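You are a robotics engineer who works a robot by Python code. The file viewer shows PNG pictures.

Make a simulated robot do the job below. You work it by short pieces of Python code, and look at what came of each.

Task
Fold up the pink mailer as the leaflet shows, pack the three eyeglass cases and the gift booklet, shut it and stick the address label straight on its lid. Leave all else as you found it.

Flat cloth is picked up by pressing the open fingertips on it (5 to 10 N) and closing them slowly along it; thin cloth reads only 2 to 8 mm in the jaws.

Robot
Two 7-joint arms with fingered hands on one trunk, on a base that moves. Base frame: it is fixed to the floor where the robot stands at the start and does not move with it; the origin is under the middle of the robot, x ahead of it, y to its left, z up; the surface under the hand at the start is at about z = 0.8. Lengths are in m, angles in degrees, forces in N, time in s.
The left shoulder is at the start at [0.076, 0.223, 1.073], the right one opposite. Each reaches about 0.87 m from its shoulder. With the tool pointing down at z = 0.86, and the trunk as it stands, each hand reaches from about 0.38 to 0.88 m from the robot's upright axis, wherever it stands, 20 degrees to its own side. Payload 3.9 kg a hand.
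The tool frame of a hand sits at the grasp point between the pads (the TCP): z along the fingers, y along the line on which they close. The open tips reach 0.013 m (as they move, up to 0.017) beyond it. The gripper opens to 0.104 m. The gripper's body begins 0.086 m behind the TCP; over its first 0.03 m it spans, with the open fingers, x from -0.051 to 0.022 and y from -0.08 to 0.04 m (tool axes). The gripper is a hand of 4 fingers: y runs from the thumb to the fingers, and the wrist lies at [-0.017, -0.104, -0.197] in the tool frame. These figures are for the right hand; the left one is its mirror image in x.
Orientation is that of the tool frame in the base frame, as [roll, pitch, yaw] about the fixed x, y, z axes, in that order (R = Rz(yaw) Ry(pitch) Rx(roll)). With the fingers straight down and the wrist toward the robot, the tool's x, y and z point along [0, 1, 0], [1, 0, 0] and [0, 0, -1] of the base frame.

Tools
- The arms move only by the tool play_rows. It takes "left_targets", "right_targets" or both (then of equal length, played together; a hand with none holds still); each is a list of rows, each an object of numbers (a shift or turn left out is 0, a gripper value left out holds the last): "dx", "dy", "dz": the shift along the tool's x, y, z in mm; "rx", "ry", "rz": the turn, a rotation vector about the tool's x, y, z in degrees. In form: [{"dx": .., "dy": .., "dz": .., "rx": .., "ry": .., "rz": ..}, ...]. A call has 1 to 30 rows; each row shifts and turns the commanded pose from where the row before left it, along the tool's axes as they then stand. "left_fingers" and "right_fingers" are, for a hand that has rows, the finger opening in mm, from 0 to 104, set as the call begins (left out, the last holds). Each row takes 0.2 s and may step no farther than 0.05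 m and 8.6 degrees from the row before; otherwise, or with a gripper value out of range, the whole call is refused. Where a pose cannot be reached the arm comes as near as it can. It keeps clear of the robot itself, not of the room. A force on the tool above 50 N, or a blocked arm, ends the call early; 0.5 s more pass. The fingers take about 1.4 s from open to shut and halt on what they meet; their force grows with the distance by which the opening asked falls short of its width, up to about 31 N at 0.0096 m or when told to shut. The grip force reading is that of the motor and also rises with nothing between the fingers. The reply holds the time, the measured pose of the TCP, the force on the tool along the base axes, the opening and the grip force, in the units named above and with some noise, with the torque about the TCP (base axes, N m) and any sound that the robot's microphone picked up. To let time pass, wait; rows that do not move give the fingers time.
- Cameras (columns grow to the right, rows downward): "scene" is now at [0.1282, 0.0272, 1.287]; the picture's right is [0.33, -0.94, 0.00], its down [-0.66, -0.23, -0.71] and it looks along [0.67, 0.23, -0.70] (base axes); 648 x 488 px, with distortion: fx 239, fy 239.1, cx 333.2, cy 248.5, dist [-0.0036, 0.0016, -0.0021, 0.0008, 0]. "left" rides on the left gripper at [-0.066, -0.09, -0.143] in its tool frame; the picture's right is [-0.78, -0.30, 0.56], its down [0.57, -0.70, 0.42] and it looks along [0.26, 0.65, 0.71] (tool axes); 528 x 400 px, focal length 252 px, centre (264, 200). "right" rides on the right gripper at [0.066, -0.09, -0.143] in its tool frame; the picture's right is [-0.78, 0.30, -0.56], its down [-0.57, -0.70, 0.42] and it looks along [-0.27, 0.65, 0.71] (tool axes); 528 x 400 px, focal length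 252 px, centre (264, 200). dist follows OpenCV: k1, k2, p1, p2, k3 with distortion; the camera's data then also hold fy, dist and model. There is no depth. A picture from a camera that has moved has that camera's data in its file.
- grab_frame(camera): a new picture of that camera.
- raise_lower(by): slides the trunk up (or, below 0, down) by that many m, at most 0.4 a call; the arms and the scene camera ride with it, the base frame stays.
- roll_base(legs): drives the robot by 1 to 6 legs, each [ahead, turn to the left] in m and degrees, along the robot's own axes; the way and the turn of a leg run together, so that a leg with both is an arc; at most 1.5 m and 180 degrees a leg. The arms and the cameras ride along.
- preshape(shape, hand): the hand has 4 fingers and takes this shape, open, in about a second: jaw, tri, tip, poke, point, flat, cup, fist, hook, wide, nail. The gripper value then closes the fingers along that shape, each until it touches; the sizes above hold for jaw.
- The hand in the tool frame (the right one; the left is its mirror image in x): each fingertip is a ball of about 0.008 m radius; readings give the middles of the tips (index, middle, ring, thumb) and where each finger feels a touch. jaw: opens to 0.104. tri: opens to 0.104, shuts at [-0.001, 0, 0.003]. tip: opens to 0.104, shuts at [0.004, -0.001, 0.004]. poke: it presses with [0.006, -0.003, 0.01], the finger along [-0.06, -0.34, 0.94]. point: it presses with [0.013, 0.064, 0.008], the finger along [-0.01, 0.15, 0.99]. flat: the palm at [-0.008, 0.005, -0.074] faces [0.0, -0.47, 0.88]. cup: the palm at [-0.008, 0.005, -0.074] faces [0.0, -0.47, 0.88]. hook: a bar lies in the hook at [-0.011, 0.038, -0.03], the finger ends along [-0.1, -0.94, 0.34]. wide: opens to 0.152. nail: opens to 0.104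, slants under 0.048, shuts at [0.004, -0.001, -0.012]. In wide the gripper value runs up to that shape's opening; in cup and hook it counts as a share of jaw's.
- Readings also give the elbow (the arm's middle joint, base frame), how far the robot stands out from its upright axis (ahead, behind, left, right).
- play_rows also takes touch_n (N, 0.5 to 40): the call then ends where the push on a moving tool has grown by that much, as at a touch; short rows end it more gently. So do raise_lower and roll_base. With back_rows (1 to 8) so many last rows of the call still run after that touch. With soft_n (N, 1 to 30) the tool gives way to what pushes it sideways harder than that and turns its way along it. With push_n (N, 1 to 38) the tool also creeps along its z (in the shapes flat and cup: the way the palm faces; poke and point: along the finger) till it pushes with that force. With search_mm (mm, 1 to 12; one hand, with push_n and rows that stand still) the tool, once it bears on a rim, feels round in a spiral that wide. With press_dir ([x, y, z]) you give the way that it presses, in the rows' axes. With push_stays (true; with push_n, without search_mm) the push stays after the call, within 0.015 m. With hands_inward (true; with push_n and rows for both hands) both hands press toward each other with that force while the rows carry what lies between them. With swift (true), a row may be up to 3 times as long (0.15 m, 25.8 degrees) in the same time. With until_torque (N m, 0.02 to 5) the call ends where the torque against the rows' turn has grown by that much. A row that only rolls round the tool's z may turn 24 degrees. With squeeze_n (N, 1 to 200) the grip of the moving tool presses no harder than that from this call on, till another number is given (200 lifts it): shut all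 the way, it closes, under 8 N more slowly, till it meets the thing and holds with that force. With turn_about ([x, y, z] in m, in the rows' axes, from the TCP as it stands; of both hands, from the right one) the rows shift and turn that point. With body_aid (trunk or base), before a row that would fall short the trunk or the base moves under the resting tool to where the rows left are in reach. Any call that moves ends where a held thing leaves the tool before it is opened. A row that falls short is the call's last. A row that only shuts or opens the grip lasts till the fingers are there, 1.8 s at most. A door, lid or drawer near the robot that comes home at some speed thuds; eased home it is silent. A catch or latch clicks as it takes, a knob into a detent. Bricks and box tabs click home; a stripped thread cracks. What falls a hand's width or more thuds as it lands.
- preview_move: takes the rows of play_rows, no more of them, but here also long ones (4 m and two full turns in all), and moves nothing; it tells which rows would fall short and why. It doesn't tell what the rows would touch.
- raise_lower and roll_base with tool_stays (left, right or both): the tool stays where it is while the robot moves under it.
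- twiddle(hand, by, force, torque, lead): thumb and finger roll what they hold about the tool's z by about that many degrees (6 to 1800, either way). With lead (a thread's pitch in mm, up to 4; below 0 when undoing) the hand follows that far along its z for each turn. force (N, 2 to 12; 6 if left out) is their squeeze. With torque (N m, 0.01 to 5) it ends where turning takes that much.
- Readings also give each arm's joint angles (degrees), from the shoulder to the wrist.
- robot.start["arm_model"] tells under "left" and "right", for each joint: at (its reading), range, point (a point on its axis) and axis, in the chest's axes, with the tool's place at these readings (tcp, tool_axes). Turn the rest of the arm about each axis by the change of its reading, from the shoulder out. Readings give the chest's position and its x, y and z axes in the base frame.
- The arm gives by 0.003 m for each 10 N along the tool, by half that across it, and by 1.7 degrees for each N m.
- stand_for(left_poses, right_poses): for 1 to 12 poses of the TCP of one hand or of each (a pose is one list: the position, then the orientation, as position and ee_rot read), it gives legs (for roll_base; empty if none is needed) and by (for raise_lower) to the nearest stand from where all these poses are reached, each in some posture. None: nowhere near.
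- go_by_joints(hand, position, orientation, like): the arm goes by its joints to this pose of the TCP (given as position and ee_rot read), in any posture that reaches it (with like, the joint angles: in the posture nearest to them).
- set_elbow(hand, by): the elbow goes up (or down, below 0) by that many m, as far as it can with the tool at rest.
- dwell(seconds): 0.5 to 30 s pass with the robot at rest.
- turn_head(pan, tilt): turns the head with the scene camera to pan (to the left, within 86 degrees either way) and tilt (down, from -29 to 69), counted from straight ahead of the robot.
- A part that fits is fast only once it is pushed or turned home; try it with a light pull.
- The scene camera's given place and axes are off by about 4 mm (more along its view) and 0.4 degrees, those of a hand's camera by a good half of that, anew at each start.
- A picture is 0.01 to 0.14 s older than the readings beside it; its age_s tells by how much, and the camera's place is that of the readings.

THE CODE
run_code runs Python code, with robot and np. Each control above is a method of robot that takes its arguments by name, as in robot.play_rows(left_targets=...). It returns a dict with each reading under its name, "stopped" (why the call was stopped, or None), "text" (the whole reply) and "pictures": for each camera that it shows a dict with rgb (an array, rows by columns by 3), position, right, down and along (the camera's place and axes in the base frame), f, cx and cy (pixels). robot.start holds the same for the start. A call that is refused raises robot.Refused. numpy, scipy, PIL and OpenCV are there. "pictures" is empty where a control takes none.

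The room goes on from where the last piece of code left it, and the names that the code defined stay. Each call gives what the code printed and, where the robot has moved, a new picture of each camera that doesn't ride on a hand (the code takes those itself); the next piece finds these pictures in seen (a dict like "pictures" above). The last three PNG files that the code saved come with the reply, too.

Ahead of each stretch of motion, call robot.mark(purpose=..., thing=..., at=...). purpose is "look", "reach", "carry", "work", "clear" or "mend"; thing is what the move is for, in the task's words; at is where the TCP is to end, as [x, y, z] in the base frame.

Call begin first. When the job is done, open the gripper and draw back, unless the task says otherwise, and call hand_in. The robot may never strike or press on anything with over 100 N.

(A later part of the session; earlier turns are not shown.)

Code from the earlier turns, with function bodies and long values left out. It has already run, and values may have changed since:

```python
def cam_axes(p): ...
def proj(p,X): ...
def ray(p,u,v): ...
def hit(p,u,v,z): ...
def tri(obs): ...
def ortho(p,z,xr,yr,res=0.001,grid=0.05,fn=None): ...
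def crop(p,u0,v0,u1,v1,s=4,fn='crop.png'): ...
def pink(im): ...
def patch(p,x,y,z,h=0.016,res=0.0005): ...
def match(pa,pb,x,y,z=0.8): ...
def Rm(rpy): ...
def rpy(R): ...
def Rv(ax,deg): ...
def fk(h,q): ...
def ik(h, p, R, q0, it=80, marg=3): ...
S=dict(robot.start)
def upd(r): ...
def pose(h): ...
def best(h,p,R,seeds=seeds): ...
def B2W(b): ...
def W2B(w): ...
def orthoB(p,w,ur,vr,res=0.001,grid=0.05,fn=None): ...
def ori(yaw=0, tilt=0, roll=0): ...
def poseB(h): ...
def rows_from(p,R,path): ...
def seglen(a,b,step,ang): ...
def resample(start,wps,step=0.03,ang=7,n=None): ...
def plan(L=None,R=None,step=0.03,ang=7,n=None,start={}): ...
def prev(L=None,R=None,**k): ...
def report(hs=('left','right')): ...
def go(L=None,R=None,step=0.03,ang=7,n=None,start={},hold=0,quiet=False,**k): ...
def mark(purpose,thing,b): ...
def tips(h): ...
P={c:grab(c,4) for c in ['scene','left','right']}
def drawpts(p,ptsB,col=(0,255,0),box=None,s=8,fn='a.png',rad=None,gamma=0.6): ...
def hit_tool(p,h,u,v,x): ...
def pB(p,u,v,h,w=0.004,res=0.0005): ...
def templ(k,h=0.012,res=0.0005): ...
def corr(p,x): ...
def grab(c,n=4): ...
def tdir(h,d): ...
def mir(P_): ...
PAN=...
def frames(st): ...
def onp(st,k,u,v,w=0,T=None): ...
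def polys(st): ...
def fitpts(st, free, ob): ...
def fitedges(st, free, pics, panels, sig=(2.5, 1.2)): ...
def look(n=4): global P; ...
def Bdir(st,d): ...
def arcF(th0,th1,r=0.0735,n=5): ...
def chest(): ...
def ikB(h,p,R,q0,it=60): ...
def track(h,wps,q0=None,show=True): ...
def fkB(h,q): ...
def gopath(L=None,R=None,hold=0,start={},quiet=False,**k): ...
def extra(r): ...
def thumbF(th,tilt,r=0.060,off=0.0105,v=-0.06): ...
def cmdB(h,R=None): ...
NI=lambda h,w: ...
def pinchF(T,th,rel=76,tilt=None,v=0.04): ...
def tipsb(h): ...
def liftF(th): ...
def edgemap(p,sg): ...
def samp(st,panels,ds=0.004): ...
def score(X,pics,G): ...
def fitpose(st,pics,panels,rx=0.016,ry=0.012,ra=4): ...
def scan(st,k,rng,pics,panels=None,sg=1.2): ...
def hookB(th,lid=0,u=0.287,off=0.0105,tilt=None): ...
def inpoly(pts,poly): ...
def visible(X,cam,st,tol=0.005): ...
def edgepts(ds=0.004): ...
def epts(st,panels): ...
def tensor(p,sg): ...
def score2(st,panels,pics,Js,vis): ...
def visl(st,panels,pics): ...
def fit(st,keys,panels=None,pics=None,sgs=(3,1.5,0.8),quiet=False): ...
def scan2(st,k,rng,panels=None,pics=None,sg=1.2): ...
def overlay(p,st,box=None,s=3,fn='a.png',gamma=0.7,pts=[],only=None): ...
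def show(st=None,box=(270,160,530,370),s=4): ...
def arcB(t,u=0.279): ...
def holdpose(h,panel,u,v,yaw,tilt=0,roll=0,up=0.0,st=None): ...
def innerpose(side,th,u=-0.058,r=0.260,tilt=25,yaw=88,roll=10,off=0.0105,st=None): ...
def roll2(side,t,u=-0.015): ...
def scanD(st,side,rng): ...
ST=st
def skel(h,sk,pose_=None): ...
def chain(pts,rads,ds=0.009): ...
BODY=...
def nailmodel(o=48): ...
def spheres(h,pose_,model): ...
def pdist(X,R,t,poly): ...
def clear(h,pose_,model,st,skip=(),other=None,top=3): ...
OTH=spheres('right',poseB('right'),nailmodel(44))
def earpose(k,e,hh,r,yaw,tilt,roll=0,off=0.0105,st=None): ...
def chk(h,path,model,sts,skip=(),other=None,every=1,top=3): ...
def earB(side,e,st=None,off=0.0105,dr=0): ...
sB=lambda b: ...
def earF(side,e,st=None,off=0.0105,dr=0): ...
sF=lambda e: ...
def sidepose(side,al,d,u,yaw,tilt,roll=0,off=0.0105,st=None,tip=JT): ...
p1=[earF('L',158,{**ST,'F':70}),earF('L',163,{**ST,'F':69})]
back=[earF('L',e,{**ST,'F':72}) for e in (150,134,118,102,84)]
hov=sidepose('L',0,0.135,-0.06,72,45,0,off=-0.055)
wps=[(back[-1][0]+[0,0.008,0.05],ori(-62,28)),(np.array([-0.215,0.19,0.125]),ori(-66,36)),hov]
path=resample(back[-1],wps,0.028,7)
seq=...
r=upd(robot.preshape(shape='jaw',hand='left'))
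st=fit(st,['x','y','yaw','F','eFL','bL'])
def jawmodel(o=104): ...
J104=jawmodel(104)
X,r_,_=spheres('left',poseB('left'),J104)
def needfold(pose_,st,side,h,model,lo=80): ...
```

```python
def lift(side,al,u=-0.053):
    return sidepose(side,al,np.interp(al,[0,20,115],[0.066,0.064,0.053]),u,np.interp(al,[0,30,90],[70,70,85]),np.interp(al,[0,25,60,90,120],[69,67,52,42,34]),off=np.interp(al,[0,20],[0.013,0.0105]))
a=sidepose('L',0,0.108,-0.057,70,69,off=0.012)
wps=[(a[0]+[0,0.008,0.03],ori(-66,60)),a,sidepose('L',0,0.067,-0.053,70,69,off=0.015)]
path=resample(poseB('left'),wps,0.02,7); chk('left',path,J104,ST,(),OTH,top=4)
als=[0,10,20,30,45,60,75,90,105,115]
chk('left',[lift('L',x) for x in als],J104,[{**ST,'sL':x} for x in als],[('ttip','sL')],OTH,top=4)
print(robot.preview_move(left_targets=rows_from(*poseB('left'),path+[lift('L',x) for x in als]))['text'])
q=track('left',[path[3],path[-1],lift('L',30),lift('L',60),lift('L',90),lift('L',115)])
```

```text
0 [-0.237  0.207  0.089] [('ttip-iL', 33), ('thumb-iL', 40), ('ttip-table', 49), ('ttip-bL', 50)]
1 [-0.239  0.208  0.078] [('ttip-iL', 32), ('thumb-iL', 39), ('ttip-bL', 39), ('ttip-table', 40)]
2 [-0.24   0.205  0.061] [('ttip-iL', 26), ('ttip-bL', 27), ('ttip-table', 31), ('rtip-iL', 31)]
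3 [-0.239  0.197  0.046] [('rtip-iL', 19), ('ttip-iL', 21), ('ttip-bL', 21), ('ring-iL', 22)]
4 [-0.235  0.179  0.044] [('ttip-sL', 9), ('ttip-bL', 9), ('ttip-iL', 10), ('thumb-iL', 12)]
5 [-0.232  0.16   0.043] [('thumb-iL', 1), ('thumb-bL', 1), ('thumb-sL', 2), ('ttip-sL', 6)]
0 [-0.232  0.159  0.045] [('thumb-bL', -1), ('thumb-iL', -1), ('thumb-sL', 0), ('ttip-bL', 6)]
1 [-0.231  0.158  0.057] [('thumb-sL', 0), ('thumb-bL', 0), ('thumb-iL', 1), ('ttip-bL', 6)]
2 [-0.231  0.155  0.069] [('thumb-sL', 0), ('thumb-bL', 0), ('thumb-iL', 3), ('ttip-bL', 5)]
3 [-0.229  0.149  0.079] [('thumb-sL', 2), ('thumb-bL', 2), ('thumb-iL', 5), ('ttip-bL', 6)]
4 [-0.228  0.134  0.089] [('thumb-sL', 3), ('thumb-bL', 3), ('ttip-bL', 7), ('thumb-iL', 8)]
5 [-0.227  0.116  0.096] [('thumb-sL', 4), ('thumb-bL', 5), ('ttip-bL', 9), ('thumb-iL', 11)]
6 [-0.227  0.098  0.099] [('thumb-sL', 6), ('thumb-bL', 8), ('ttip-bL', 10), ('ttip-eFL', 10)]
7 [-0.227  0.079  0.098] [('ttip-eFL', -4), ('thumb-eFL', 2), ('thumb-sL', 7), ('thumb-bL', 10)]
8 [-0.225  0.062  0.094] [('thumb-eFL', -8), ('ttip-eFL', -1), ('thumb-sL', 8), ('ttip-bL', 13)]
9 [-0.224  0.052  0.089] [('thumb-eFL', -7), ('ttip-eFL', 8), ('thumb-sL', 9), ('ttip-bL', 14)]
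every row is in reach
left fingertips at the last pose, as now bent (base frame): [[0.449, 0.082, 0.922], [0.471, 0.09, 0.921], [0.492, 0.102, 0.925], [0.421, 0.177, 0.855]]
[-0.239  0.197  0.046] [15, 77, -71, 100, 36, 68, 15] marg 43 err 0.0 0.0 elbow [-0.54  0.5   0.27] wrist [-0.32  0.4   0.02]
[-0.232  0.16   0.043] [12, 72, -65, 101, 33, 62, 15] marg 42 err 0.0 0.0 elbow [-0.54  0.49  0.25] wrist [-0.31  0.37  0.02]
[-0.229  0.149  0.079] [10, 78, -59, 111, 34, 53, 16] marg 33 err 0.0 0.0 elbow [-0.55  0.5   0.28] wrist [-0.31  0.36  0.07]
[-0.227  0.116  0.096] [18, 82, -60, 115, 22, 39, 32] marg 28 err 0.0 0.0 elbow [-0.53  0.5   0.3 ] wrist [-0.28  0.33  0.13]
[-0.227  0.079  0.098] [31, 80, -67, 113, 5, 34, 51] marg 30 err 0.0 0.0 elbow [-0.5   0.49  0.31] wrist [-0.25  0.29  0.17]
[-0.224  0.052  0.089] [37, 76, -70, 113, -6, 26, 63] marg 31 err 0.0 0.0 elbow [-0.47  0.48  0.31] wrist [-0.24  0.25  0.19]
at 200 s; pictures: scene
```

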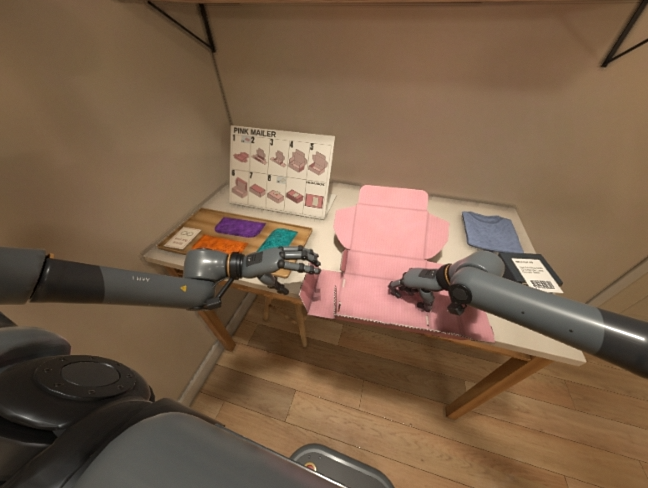

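```python
mark('reach','left side wall of the mailer',path[-1][0])
r=gopath(L=path,left_fingers=104)
if not r['stopped'] and np.linalg.norm(S['left_force'])<4:
    mark('work','left side wall of the mailer',lift('L',70)[0])
    r=gopath(L=[lift('L',x) for x in np.arange(4,71,6)],hold=1); report(['right'])
look(); print(tipsb('left')); st=dict(ST); st['sL']=scan2(st,'sL',np.arange(0,90,2.),['sL','bL','iL']); st=fit(st,['x','y','yaw','sL','bL','F','eFL']); show(st)
```

```text
> left_touch: [-, -, -, [-0.0031, -0.0491, -0.009]]
  > right_still pressing with: 22
  > right_touch: [[0.0142, 0.0243, -0.0035], -, -, [0.0057, -0.0256, -0.0034]]
left B [-0.2312  0.1623  0.0439] z [ 0.39 -0.85 -0.36] F [-0.4  0.7 -0.2] w 0.1019 gf 0.1 q [23, 76, -78, 102, 40, 65, 10]
  > left_touch: [-, -, -, [-0.0024, -0.053, 0.0008]]
  > right_still pressing with: 22
  > right_touch: [[0.0141, 0.024, -0.0044], -, -, [0.0053, -0.0257, -0.0043]]
left B [-0.2272  0.1043  0.0967] z [ 0.21 -0.72 -0.66] F [-0.8  1.3 -1.2] w 0.0993 gf 0.1 q [36, 86, -78, 118, 30, 38, 27]
right B [-0.1529 -0.0761 -0.0011] z [ 0.01  0.01 -1.  ] F [-1.6 -1.9 22.1] w 0.0441 gf 0.0 q [61, 56, -78, 105, 81, -36, -10]
[[-0.0515  0.0728  0.1385]
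 [-0.0291  0.0752  0.139 ]
 [-0.0055  0.0837  0.142 ]
 [-0.0534  0.154   0.0503]]
sL [(68.0, 76.0), (42.0, 38.4), (52.0, 31.2)]
{'x': -0.1714, 'y': -0.0066, 'yaw': 5.4, 'sL': 68.0, 'bL': 37.8, 'F': 68.0, 'eFL': 84.0} score 812.0
at 205 s; pictures: scene, a.png, b.png, c.png
```

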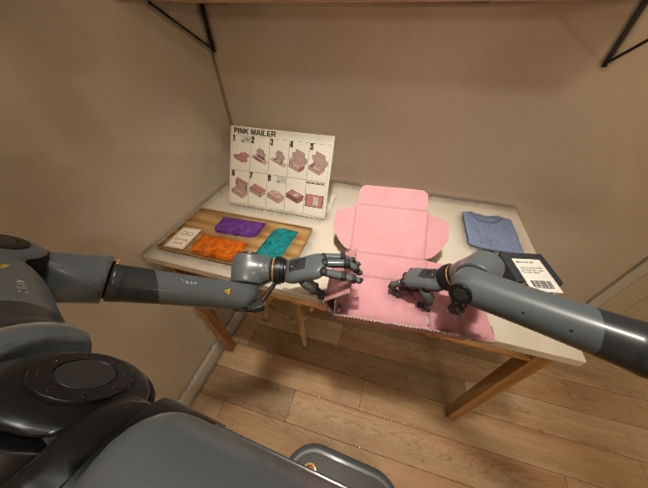

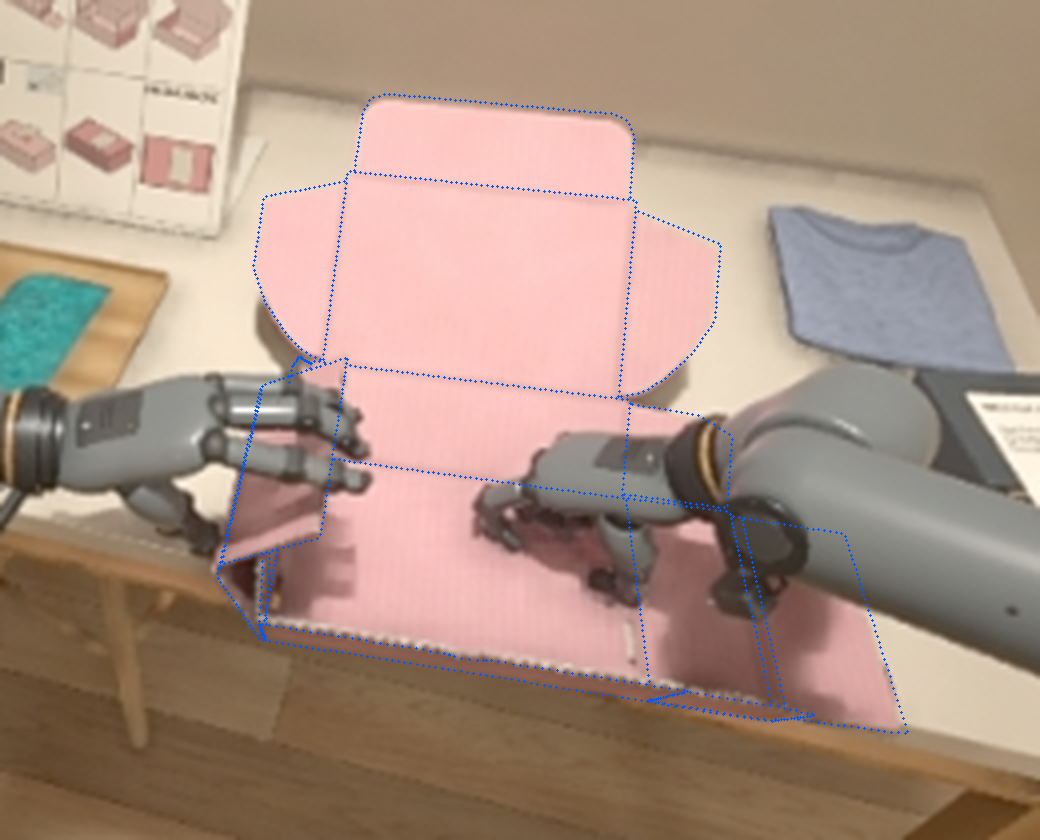

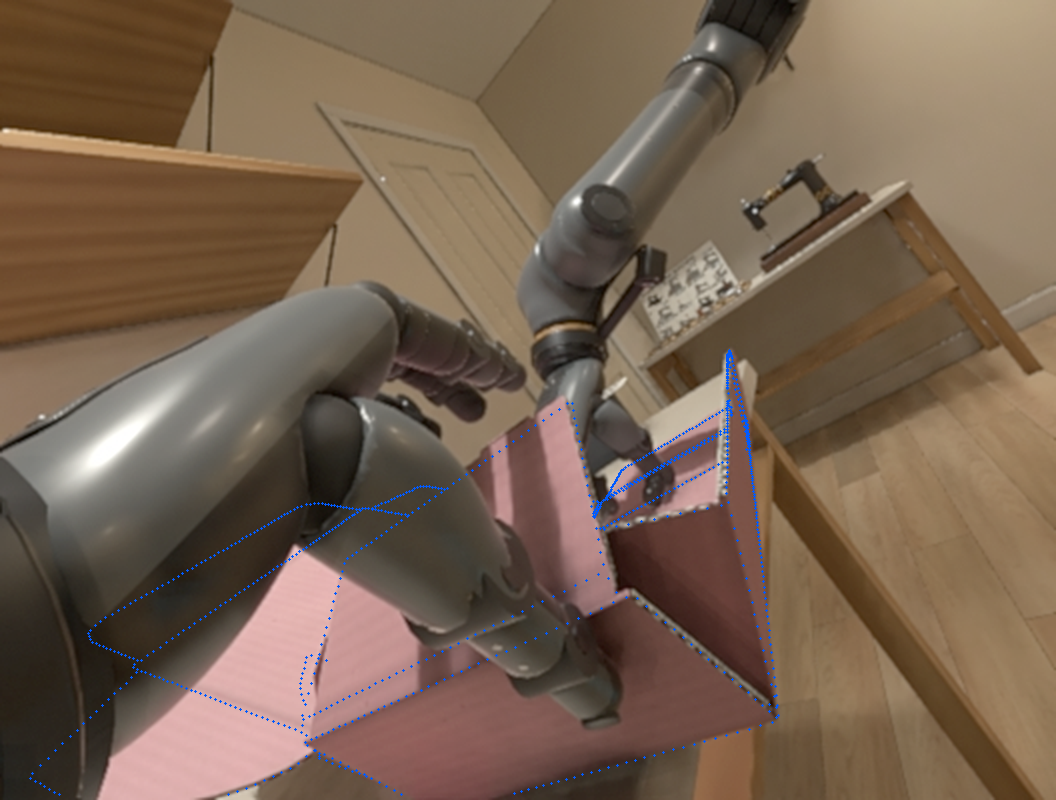

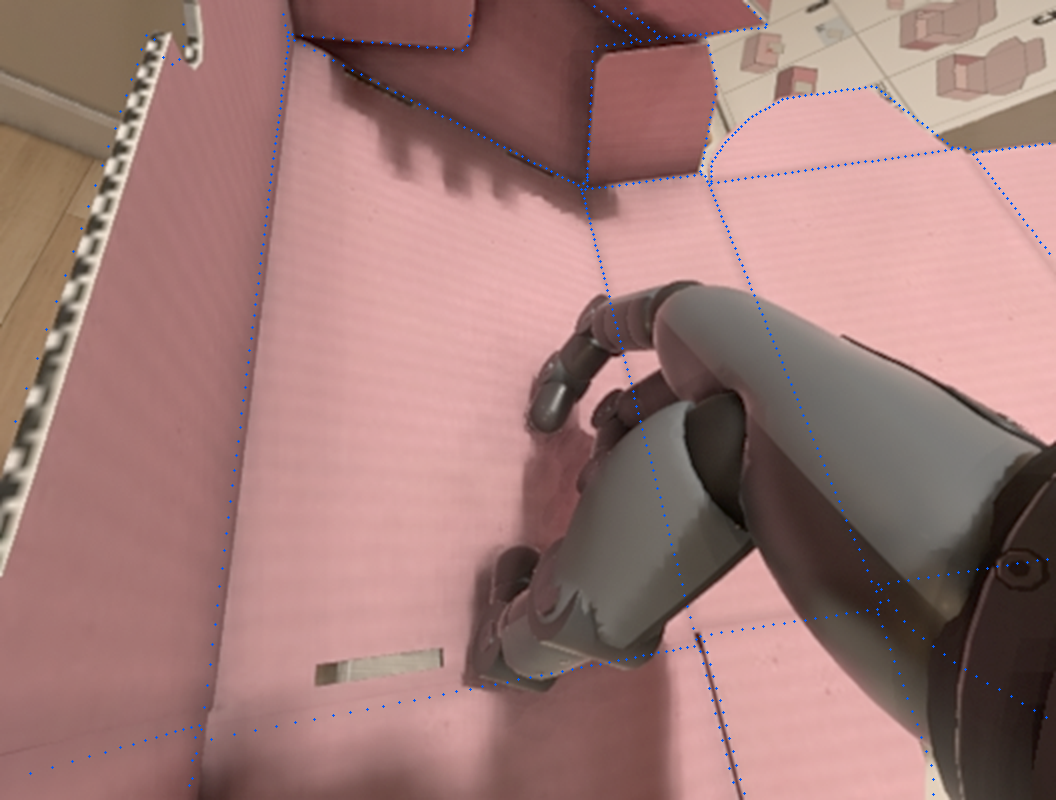

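```python
mark('work','left side wall of the mailer',lift('L',116)[0])
r=gopath(L=[lift('L',x) for x in np.arange(76,117,6.6)],hold=1,touch_n=8); report(['right'])
look(); print(tipsb('left')); st=dict(ST); st['sL']=scan2(st,'sL',np.arange(90,125,1.),['sL']); st=scanD(st,'L',range(40,110,2)); st['eFL']=scan2(st,'eFL',np.arange(90,170,2.)); st['eBL']=scan2(st,'eBL',np.arange(80,170,2.)); st=fit(st,['sL','bL','F','B','eFL','eBL']); show(st)
```

```text
> left_touch: [-, -, -, [-0.0002, -0.0561, 0.0071]]
  > right_still pressing with: 22
  > right_touch: [[0.0143, 0.024, -0.0033], -, -, [0.0066, -0.0263, -0.0042]]
left B [-0.2242  0.0531  0.0902] z [ 0.1  -0.56 -0.82] F [0.1 6.1 1.3] w 0.1015 gf 0.0 q [53, 80, -88, 117, 14, 24, 47]
right B [-0.1528 -0.0759 -0.0011] z [ 0.01  0.01 -1.  ] F [-0.6 -2.2 21.6] w 0.0443 gf 0.0 q [61, 56, -78, 105, 81, -36, -10]
[[-0.0565  0.0134  0.121 ]
 [-0.0341  0.0136  0.1209]
 [-0.0096  0.0189  0.1246]
 [-0.0535  0.1114  0.0554]]
sL [(110.0, 29.7), (120.0, 25.9), (118.0, 20.5)]
[(34.1, 60), (38.6, 62), (45.5, 66), (48.4, 64)]
eFL [(160.0, 35.5), (154.0, 29.9), (120.0, 18.1)]
eBL [(136.0, 20.5), (128.0, 14.9), (158.0, 12.7)]
{'sL': 114.3, 'bL': 25.6, 'F': 60.8, 'B': 36.7, 'eFL': 151.4, 'eBL': 135.0} score 850.8
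at 208 s; pictures: scene, a.png, b.png, c.png
```

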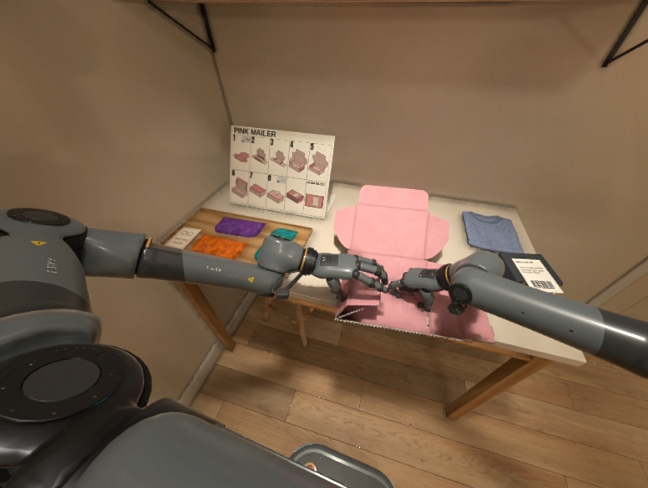

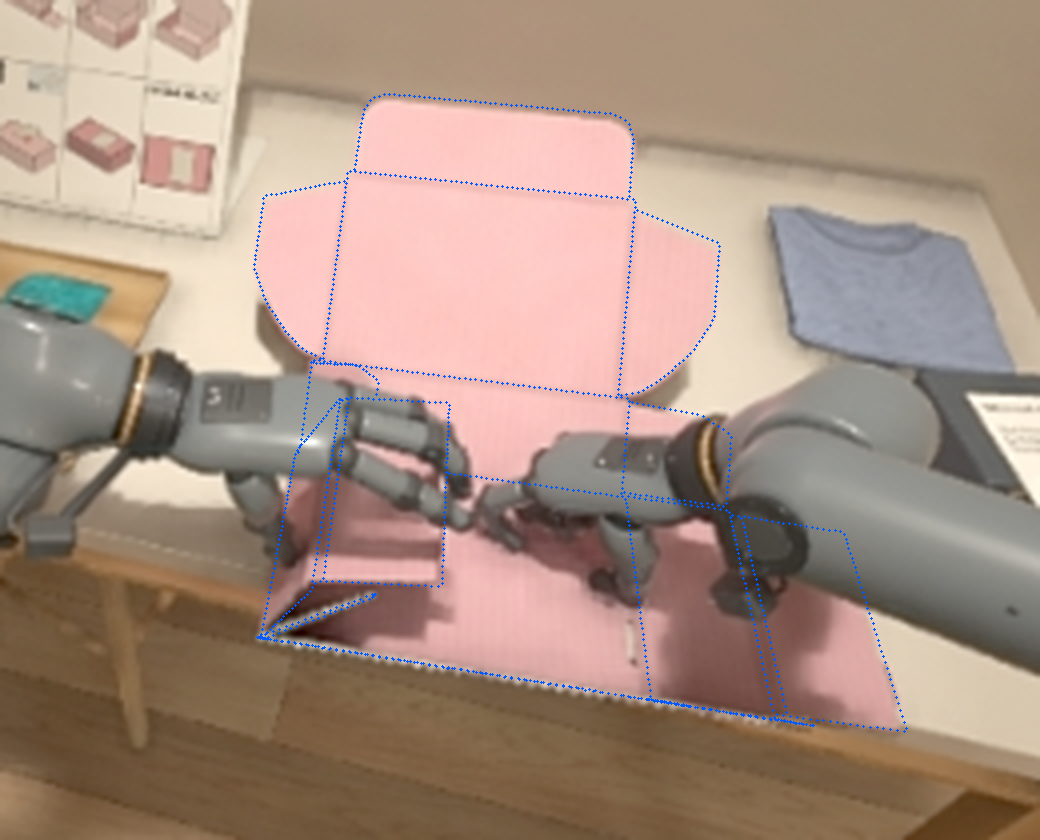

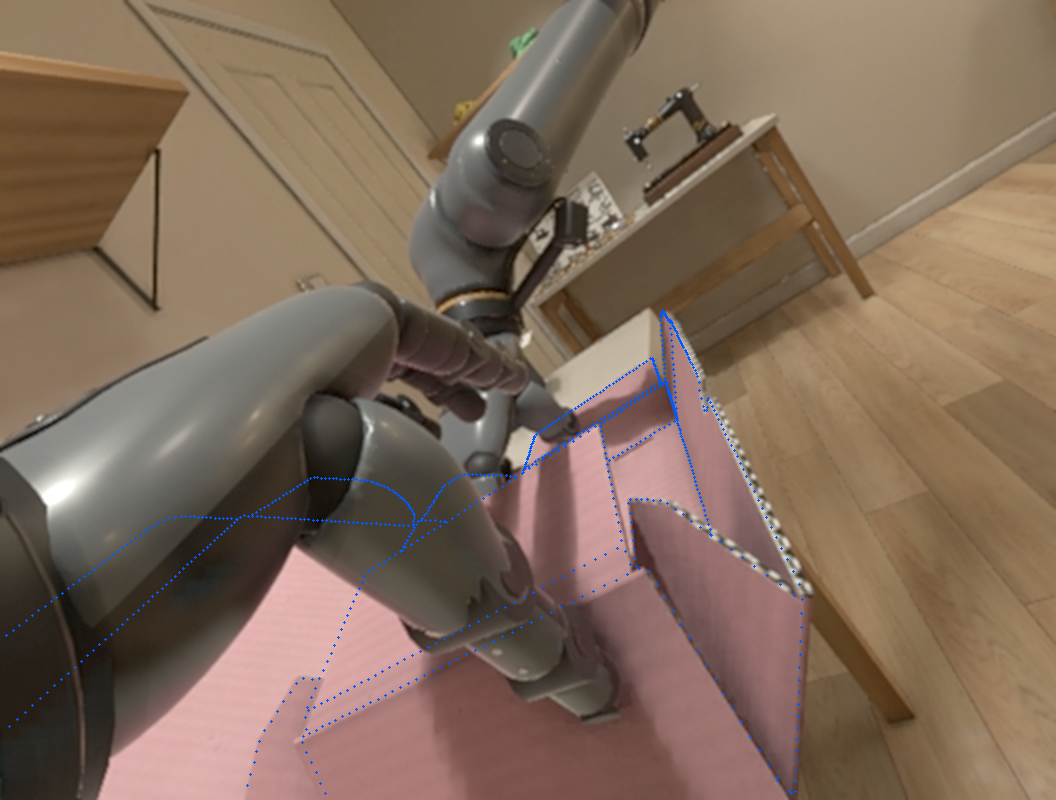

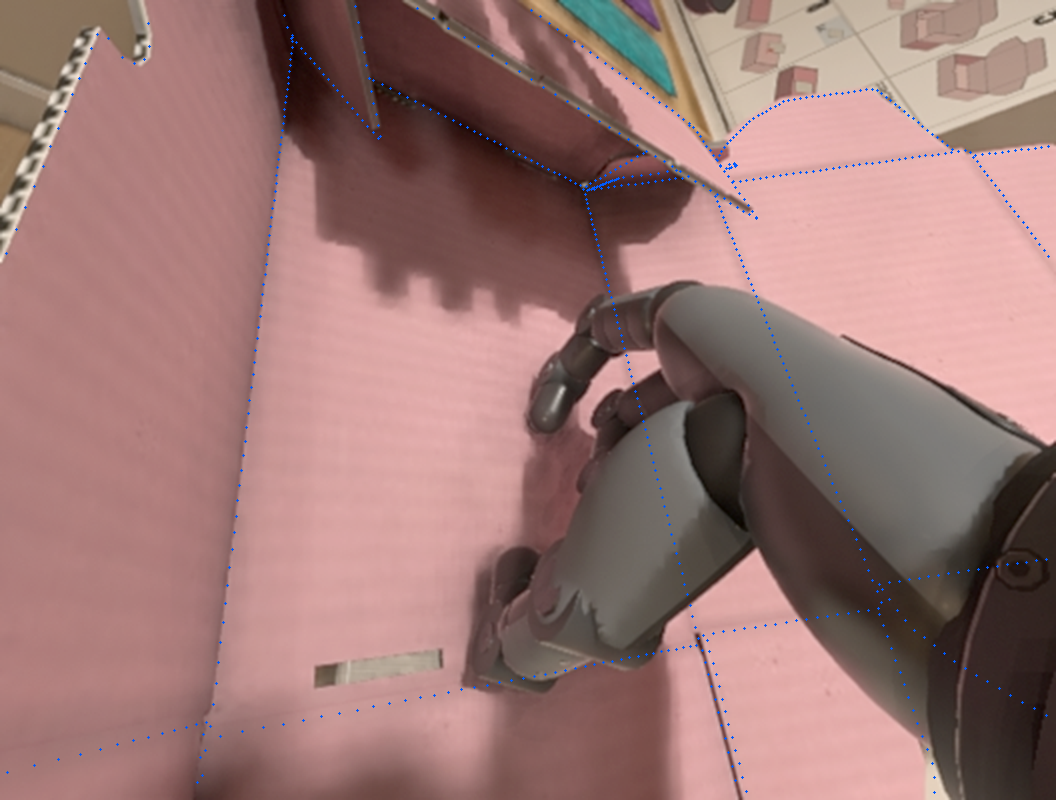

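```python
mark('clear','left side wall of the mailer',lift('L',48)[0])
r=gopath(L=[lift('L',x) for x in np.arange(105,47,-9.5)],hold=1,start={'left':cmdB('left',lift('L',116)[1])})
look(); st=dict(ST); st['sL']=scan2(st,'sL',np.arange(40,80,1.),['sL']); st=scanD(st,'L',range(40,110,2)); st['F']=scan2(st,'F',np.arange(50,80,1.),['F','eFR']); st['eFL']=scan2(st,'eFL',np.arange(70,120,2.)); st['eBL']=scan2(st,'eBL',np.arange(70,120,2.)); st=fit(st,['x','y','yaw','sL','bL','F','B','eFL','eBL']); show(st)
```

```text
> right_still pressing with: 22
  > right_touch: [[0.0144, 0.0241, -0.0044], -, -, [0.0061, -0.0261, -0.0049]]
left B [-0.2268  0.1279  0.0902] z [ 0.3  -0.78 -0.54] F [-0.   1.2  0.1] w 0.095 gf 0.0 q [26, 85, -73, 116, 37, 47, 18]
sL [(54.0, 37.2), (60.0, 26.6), (43.0, 22.6)]
[(30.1, 64), (30.2, 70), (31.9, 68), (32.9, 66)]
F [(61.0, 147.6)]
eFL [(80.0, 38.6), (108.0, 25.3), (96.0, 22.7)]
eBL [(80.0, 38.7), (96.0, 18.5), (114.0, 9.2)]
{'x': -0.1702, 'y': -0.0066, 'yaw': 5.7, 'sL': 54.0, 'bL': 32.8, 'F': 61.2, 'B': 36.6, 'eFL': 79.9, 'eBL': 79.7} score 862.5
at 216 s; pictures: scene, a.png, b.png, c.png
```

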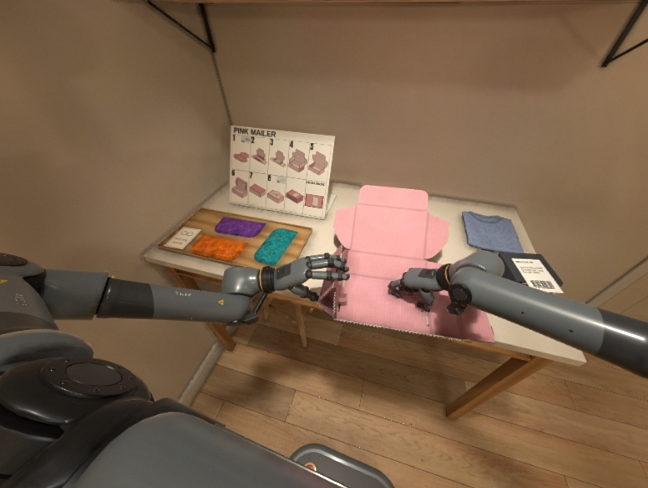

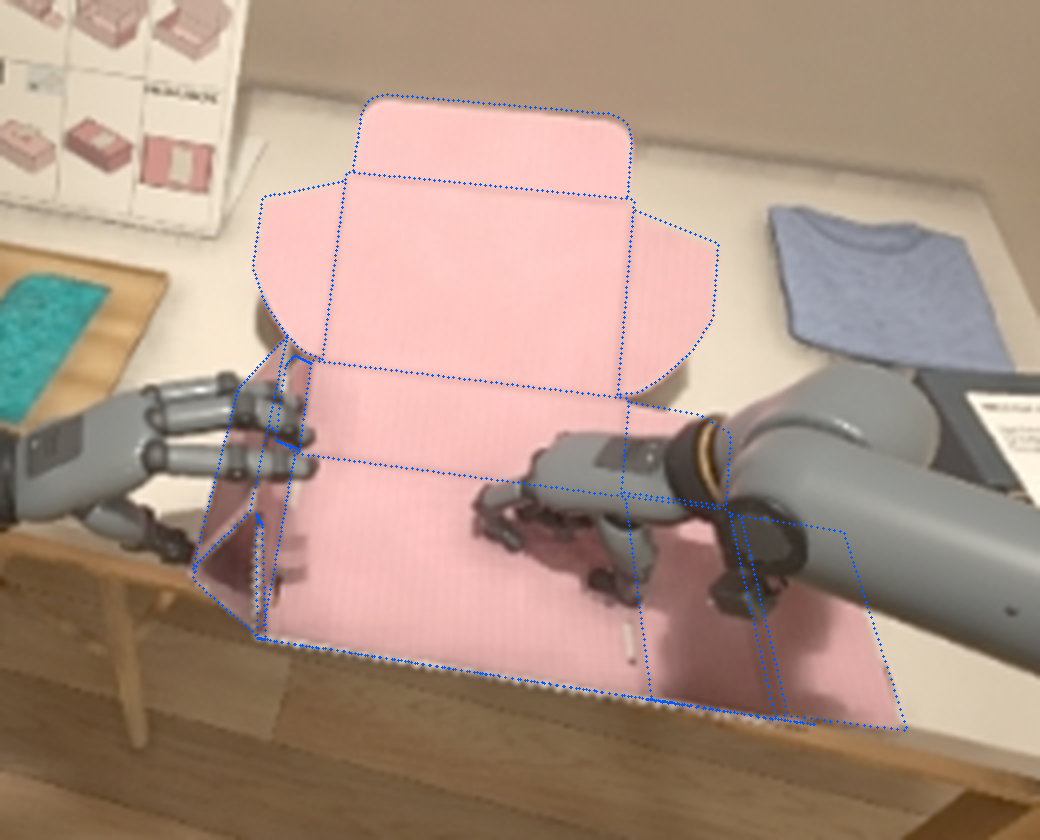

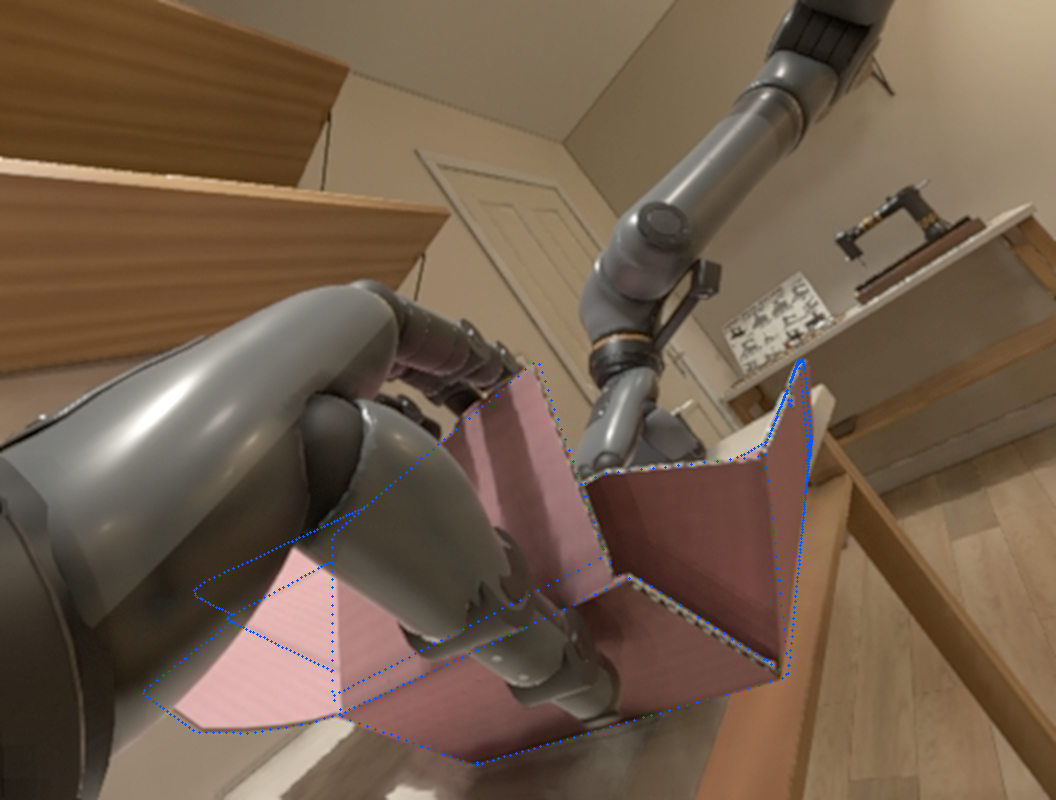

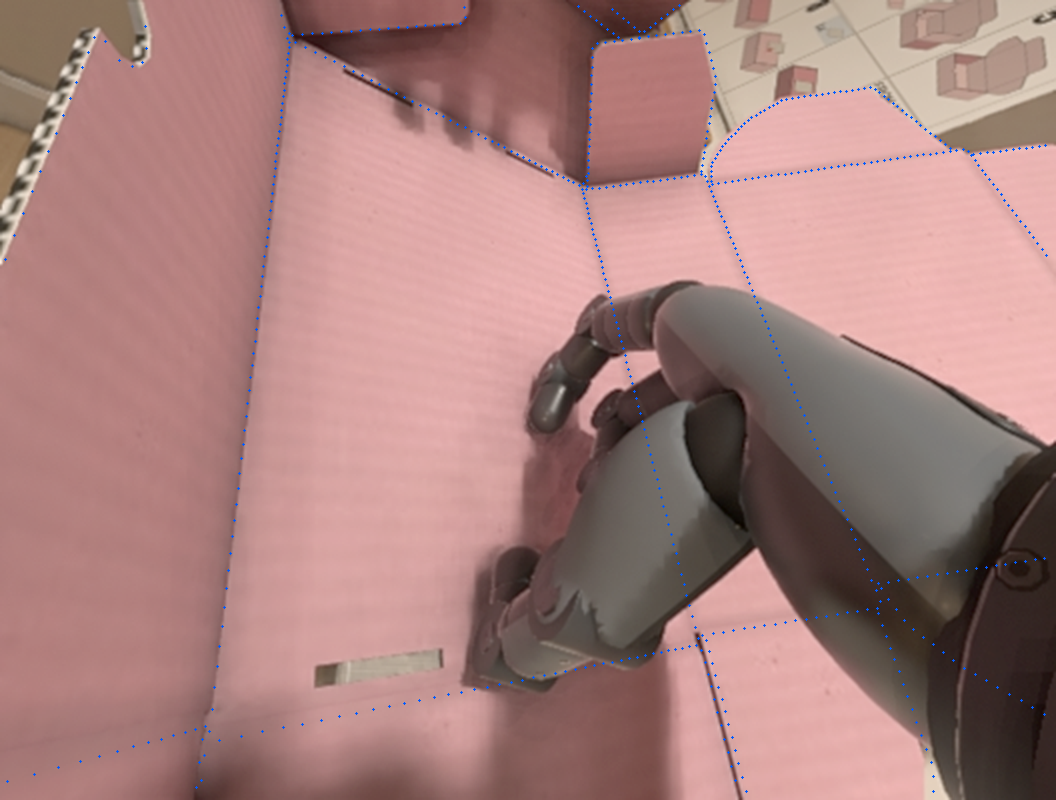

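```python
ST=st; ST.update(x=-0.170,y=-0.0063,yaw=5.55,bL=36.5,iL=36.5)
def tipmodel(o=104):
    J=jawmodel(o); Nn=nailmodel(48)
    return {'itip':J['itip'],'ttip':J['ttip'],'index':J['index'],'thumb':J['thumb'],'middle':Nn['middle'],'ring':Nn['ring'],**BODY}
T104=tipmodel(104)
def bl2B(p,st=None):
    st=st or ST; return Rv([0,0,1],st['yaw'])@np.asarray(p,float)+[st['x'],st['y'],0]
def twotip(h,T,I,roll,tipT=(0,-0.06,0.001),tipI=(0.012,0.058,0.003),free='Iu',st=None):
    """pose with thumb ball at T and index ball at I (blank coords); the u of one of them follows from their distance"""
    st=st or ST; m=np.array([1 if h=='right' else -1,1,1]); a=np.array(tipT)*m; b=np.array(tipI)*m; D=np.linalg.norm(b-a)
    T=np.array(T,float); I=np.array(I,float); du=np.sqrt(D*D-(I[1]-T[1])**2-(I[2]-T[2])**2)
    if free=='Iu': I[0]=T[0]+du
    else: T[0]=I[0]-du
    from scipy.optimize import least_squares
    s=least_squares(lambda x:ori(x[0],x[1],roll)@(b-a)-(I-T),[0,0]); R=ori(st['yaw']+s.x[0],s.x[1],roll)
    twotip.last=(np.round(s.x,1),np.round(T,3),np.round(I,3))
    return bl2B(T,st)-R@a,R
def onb(st,k,u,v,w): return Rv([0,0,1],-st['yaw'])@(onp(st,k,u,v,w)-[st['x'],st['y'],0])
SU={**ST,'F':90,'eFL':86}
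for vT,roll in ((0.06,0),(0.085,8),(0.10,12)):
    ps=twotip('left',(-0.099,vT,0.052),(0,0.04,0.011),roll); print(twotip.last,clear('left',ps,T104,SU,[('itip','floor')],OTH,6)); track('left',[ps])
SU2={**SU,'B':90,'eBL':86}
for al,fold,d,vT,hT,roll in ((54,73,0.052,0.105,0.056,-25),(72,78,0.05,0.10,0.056,-15),(90,90,0.046,0.08,0.054,0),(90,120,0.042,0.075,0.052,10),(90,150,0.04,0.075,0.05,20),(90,178,0.038,0.08,0.048,28)):
    s2={**SU2,'sL':al,'bL':fold/2,'iL':fold/2,'eFL':90,'eBL':90}; I=onb(s2,'iL',0,0.201+d,-0.0098)
    ps=twotip('left',(-0.091,vT,hT),I,roll); print(al,fold,twotip.last,clear('left',ps,T104,s2,[('itip','iL')],None,5)); track('left',[ps])
```

```text
(array([ -4.2, -19.4]), array([-0.099,  0.06 ,  0.052]), array([0.011, 0.04 , 0.011])) [('thumb-F', -6), ('itip-table', 2), ('index-floor', 7), ('ttip-F', 10), ('index-table', 10), ('palm-iL', 20)]
[-0.217  0.045  0.033] [144, 0, -144, 118, 149, 1, 70] marg 3 err 0.084 8.8 elbow [-0.44  0.05  0.56] wrist [-0.28  0.02  0.24]
(array([-20.6, -18.7]), array([-0.099,  0.085,  0.052]), array([0.003, 0.04 , 0.011])) [('thumb-F', -4), ('itip-table', 2), ('index-floor', 7), ('ttip-F', 10), ('index-table', 10), ('ttip-eFL', 31)]
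[-0.221  0.056  0.034] [46, 46, -63, 121, 41, -93, 65] marg 22 err 0.0 0.0 elbow [-0.39  0.38  0.23] wrist [-0.26  0.05  0.25]
(array([-30.8, -18.5]), array([-0.099,  0.1  ,  0.052]), array([-0.005,  0.04 ,  0.011])) [('thumb-F', -2), ('itip-table', 2), ('index-floor', 7), ('ttip-F', 10), ('index-table', 10), ('ttip-eFL', 18)]
[-0.225  0.063  0.034] [47, 48, -65, 123, 39, -91, 56] marg 20 err 0.0 0.0 elbow [-0.39  0.38  0.24] wrist [-0.27  0.05  0.25]
54 73 (array([15.6, 30.1]), array([-0.091,  0.105,  0.056]), array([0.005, 0.146, 0.113])) [('ttip-F', 1), ('middle-iL', 4), ('thumb-F', 7), ('index-iL', 8), ('ttip-eFL', 9)]
[-0.228  0.12   0.084] [-12, 34, -27, 141, 150, 74, -99] marg 3 err 0.034 4.0 elbow [-0.64  0.38  0.11] wrist [-0.42  0.12  0.16]
72 78 (array([ 3.4, 27.7]), array([-0.091,  0.1  ,  0.056]), array([0.014, 0.108, 0.11 ])) [('ttip-F', 1), ('thumb-F', 6), ('index-iL', 10), ('thumb-iL', 13), ('ttip-eFL', 14)]
[-0.219  0.1    0.084] [-11, 30, -21, 141, 161, 67, -122] marg 3 err 0.017 3.0 elbow [-0.64  0.37  0.1 ] wrist [-0.4   0.12  0.19]
90 90 (array([ 4., 19.]), array([-0.091,  0.08 ,  0.054]), array([0.022, 0.076, 0.09 ])) [('ttip-F', 1), ('thumb-F', 4), ('thumb-iL', 9), ('index-iL', 10), ('middle-iL', 22)]
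[-0.213  0.074  0.074] [-2, 14, -25, 136, 157, 84, -144] marg 6 err 0.0 0.0 elbow [-0.6   0.29  0.07] wrist [-0.38  0.06  0.23]
90 120 (array([ 9.2, 10.2]), array([-0.091,  0.075,  0.052]), array([0.026, 0.079, 0.068])) [('thumb-F', 1), ('ttip-F', 1), ('ttip-iL', 7), ('thumb-iL', 9), ('index-iL', 9)]
[-0.21   0.073  0.063] [3, 3, -25, 128, 146, 97, -153] marg 15 err 0.0 0.0 elbow [-0.57  0.23  0.07] wrist [-0.34  0.02  0.24]
90 150 (array([13.2,  3.5]), array([-0.091,  0.075,  0.05 ]), array([0.027, 0.089, 0.051])) [('thumb-F', -5), ('ttip-F', 2), ('index-iL', 7), ('ttip-iL', 17), ('itip-eBL', 21)]
[-0.211  0.077  0.054] [9, -4, -24, 120, 136, 107, -160] marg 8 err 0.0 0.0 elbow [-0.55  0.19  0.08] wrist [-0.3  -0.01  0.24]
90 178 (array([16.9,  0.5]), array([-0.091,  0.08 ,  0.048]), array([0.025, 0.105, 0.042])) [('thumb-F', -10), ('ttip-F', 2), ('index-iL', 4), ('itip-eBL', 6), ('itip-sL', 9)]
[-0.213  0.087  0.049] [11, -9, -23, 114, 126, 111, -164] marg 4 err 0.0 0.0 elbow [-0.54  0.16  0.08] wrist [-0.28 -0.03  0.23]
at 216 s; pictures: none, as the robot has not moved
```

```python
def Ypose(al,fold,d,vT,hT,roll,uT=-0.091):
    s2={**SU2,'sL':al,'bL':fold/2,'iL':fold/2,'eFL':90,'eBL':90}; I=onb(s2,'iL',0,0.201+d,-0.0098)
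    return twotip('left',(uT,vT,hT),I,roll),s2
H0=twotip('left',(-0.103,0.085,0.052),(0,0.04,0.011),5)
Ys=[Ypose(*a)[0] for a in ((54,73,0.052,0.105,0.056,-25),(72,78,0.05,0.10,0.056,-15),(90,90,0.046,0.09,0.054,-5),(90,120,0.042,0.085,0.054,5),(90,150,0.04,0.09,0.056,12),(90,178,0.038,0.095,0.056,18))]
q=track('left',[H0]+Ys,q0=[30,55,-50,125,40,-70,40])
print(robot.preview_move(left_targets=rows_from(*poseB('left'),[(np.array([-0.23,0.15,0.2]),ori(-50,30)),(np.array([-0.22,0.06,0.15]),ori(-20,0)),H0,(Ys[0][0]+[0,-0.04,0.02],Ys[0][1])]+Ys))['text'])
def Bpose(b,defl,hT,vT,roll,dh=0.012,r=0.044):
    s2={**ST,'B':b,'eBR':defl}; I=onb(s2,'eBR',0.148-dh,-0.1205-r,-0.0098)
    return twotip('right',(0,vT,hT),I,roll,free='Tu'),s2
for a in ((37,0,0.03,-0.16,0),(60,10,0.022,-0.15,5),(90,18,0.011,-0.135,10),(90,18,0.011,-0.16,10)):
    ps,s2=Bpose(*a); print(twotip.last,clear('right',ps,T104,s2,[('itip','eBR')],None,5)); track('right',[ps])
```

```text
[-0.225  0.056  0.034] [53, 53, -71, 124, 48, -84, 71] marg 20 err 0.0 0.0 elbow [-0.38  0.39  0.27] wrist [-0.26  0.06  0.25]
[-0.228  0.12   0.084] [-4, 40, -51, 132, -47, -78, 106] marg 12 err 0.0 0.0 elbow [-0.61  0.4   0.12] wrist [-0.43  0.11  0.18]
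[-0.219  0.1    0.084] [-8, 32, -44, 132, -39, -68, 80] marg 11 err 0.0 0.0 elbow [-0.63  0.37  0.1 ] wrist [-0.41  0.12  0.2 ]
[-0.213  0.079  0.074] [-3, 22, -42, 130, -27, -76, 55] marg 13 err 0.0 0.0 elbow [-0.6   0.32  0.08] wrist [-0.38  0.1   0.23]
[-0.21   0.078  0.064] [2, 5, -39, 121, -33, -92, 42] marg 22 err 0.0 0.0 elbow [-0.58  0.23  0.07] wrist [-0.34  0.06  0.24]
[-0.21   0.085  0.057] [6, -4, -34, 114, -35, -101, 34] marg 14 err 0.0 0.0 elbow [-0.56  0.19  0.07] wrist [-0.31  0.04  0.25]
[-0.212  0.095  0.052] [9, -9, -31, 107, -40, -105, 31] marg 9 err 0.0 0.0 elbow [-0.55  0.17  0.08] wrist [-0.29  0.03  0.25]
left hand would fall short: row 2, 3, 4, 5, 6, 7, 8, 9, 10 (row 2: joint 5, 7 at its end (1 is at the shoulder); short by 0.014 m and 6.0 degrees; another posture of the arm reaches the last pose; with body_aid the robot looks for a place from which the rows are in reach)
left fingertips at the last pose, as now bent (base frame): [[0.498, 0.196, 0.843], [0.489, 0.216, 0.849], [0.48, 0.235, 0.86], [0.389, 0.15, 0.858]]
(array([-8. , -0.3]), array([ 0.012, -0.16 ,  0.03 ]), array([ 0.131, -0.164,  0.027])) [('index-eBR', -5), ('ttip-sR', 18), ('itip-table', 18), ('index-wR', 19), ('ttip-table', 21)]
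[-0.083 -0.167  0.031] [50, 54, -67, 104, 33, -63, 70] marg 40 err 0.0 0.0 elbow [-0.44 -0.41  0.27] wrist [-0.19 -0.18  0.23]
(array([-12.5,  13.7]), array([-0.005, -0.15 ,  0.022]), array([ 0.11 , -0.166,  0.049])) [('index-eBR', -4), ('ttip-sR', 10), ('ttip-table', 13), ('thumb-sR', 20), ('index-wR', 21)]
[-0.103 -0.164  0.037] [30, 50, -54, 111, 6, -63, 78] marg 32 err 0.0 0.0 elbow [-0.51 -0.42  0.2 ] wrist [-0.25 -0.18  0.2 ]
(array([-18.3,  23.4]), array([-0.029, -0.135,  0.011]), array([ 0.076, -0.165,  0.057])) [('ttip-sR', -1), ('index-eBR', 0), ('ttip-table', 2), ('ttip-floor', 5), ('thumb-sR', 8)]
[-0.134 -0.16   0.035] [11, 38, -44, 114, -20, -62, 80] marg 29 err 0.0 0.0 elbow [-0.58 -0.38  0.13] wrist [-0.31 -0.16  0.17]
(array([-4.9, 23.4]), array([-0.033, -0.16 ,  0.011]), array([ 0.076, -0.165,  0.057])) [('ttip-sR', -1), ('index-eBR', 0), ('ttip-table', 2), ('thumb-sR', 8), ('thumb-table', 11)]
[-0.133 -0.172  0.035] [10, 48, -41, 116, -9, -46, 73] marg 28 err 0.0 0.0 elbow [-0.59 -0.42  0.16] wrist [-0.31 -0.22  0.17]
at 219 s; pictures: scene
```

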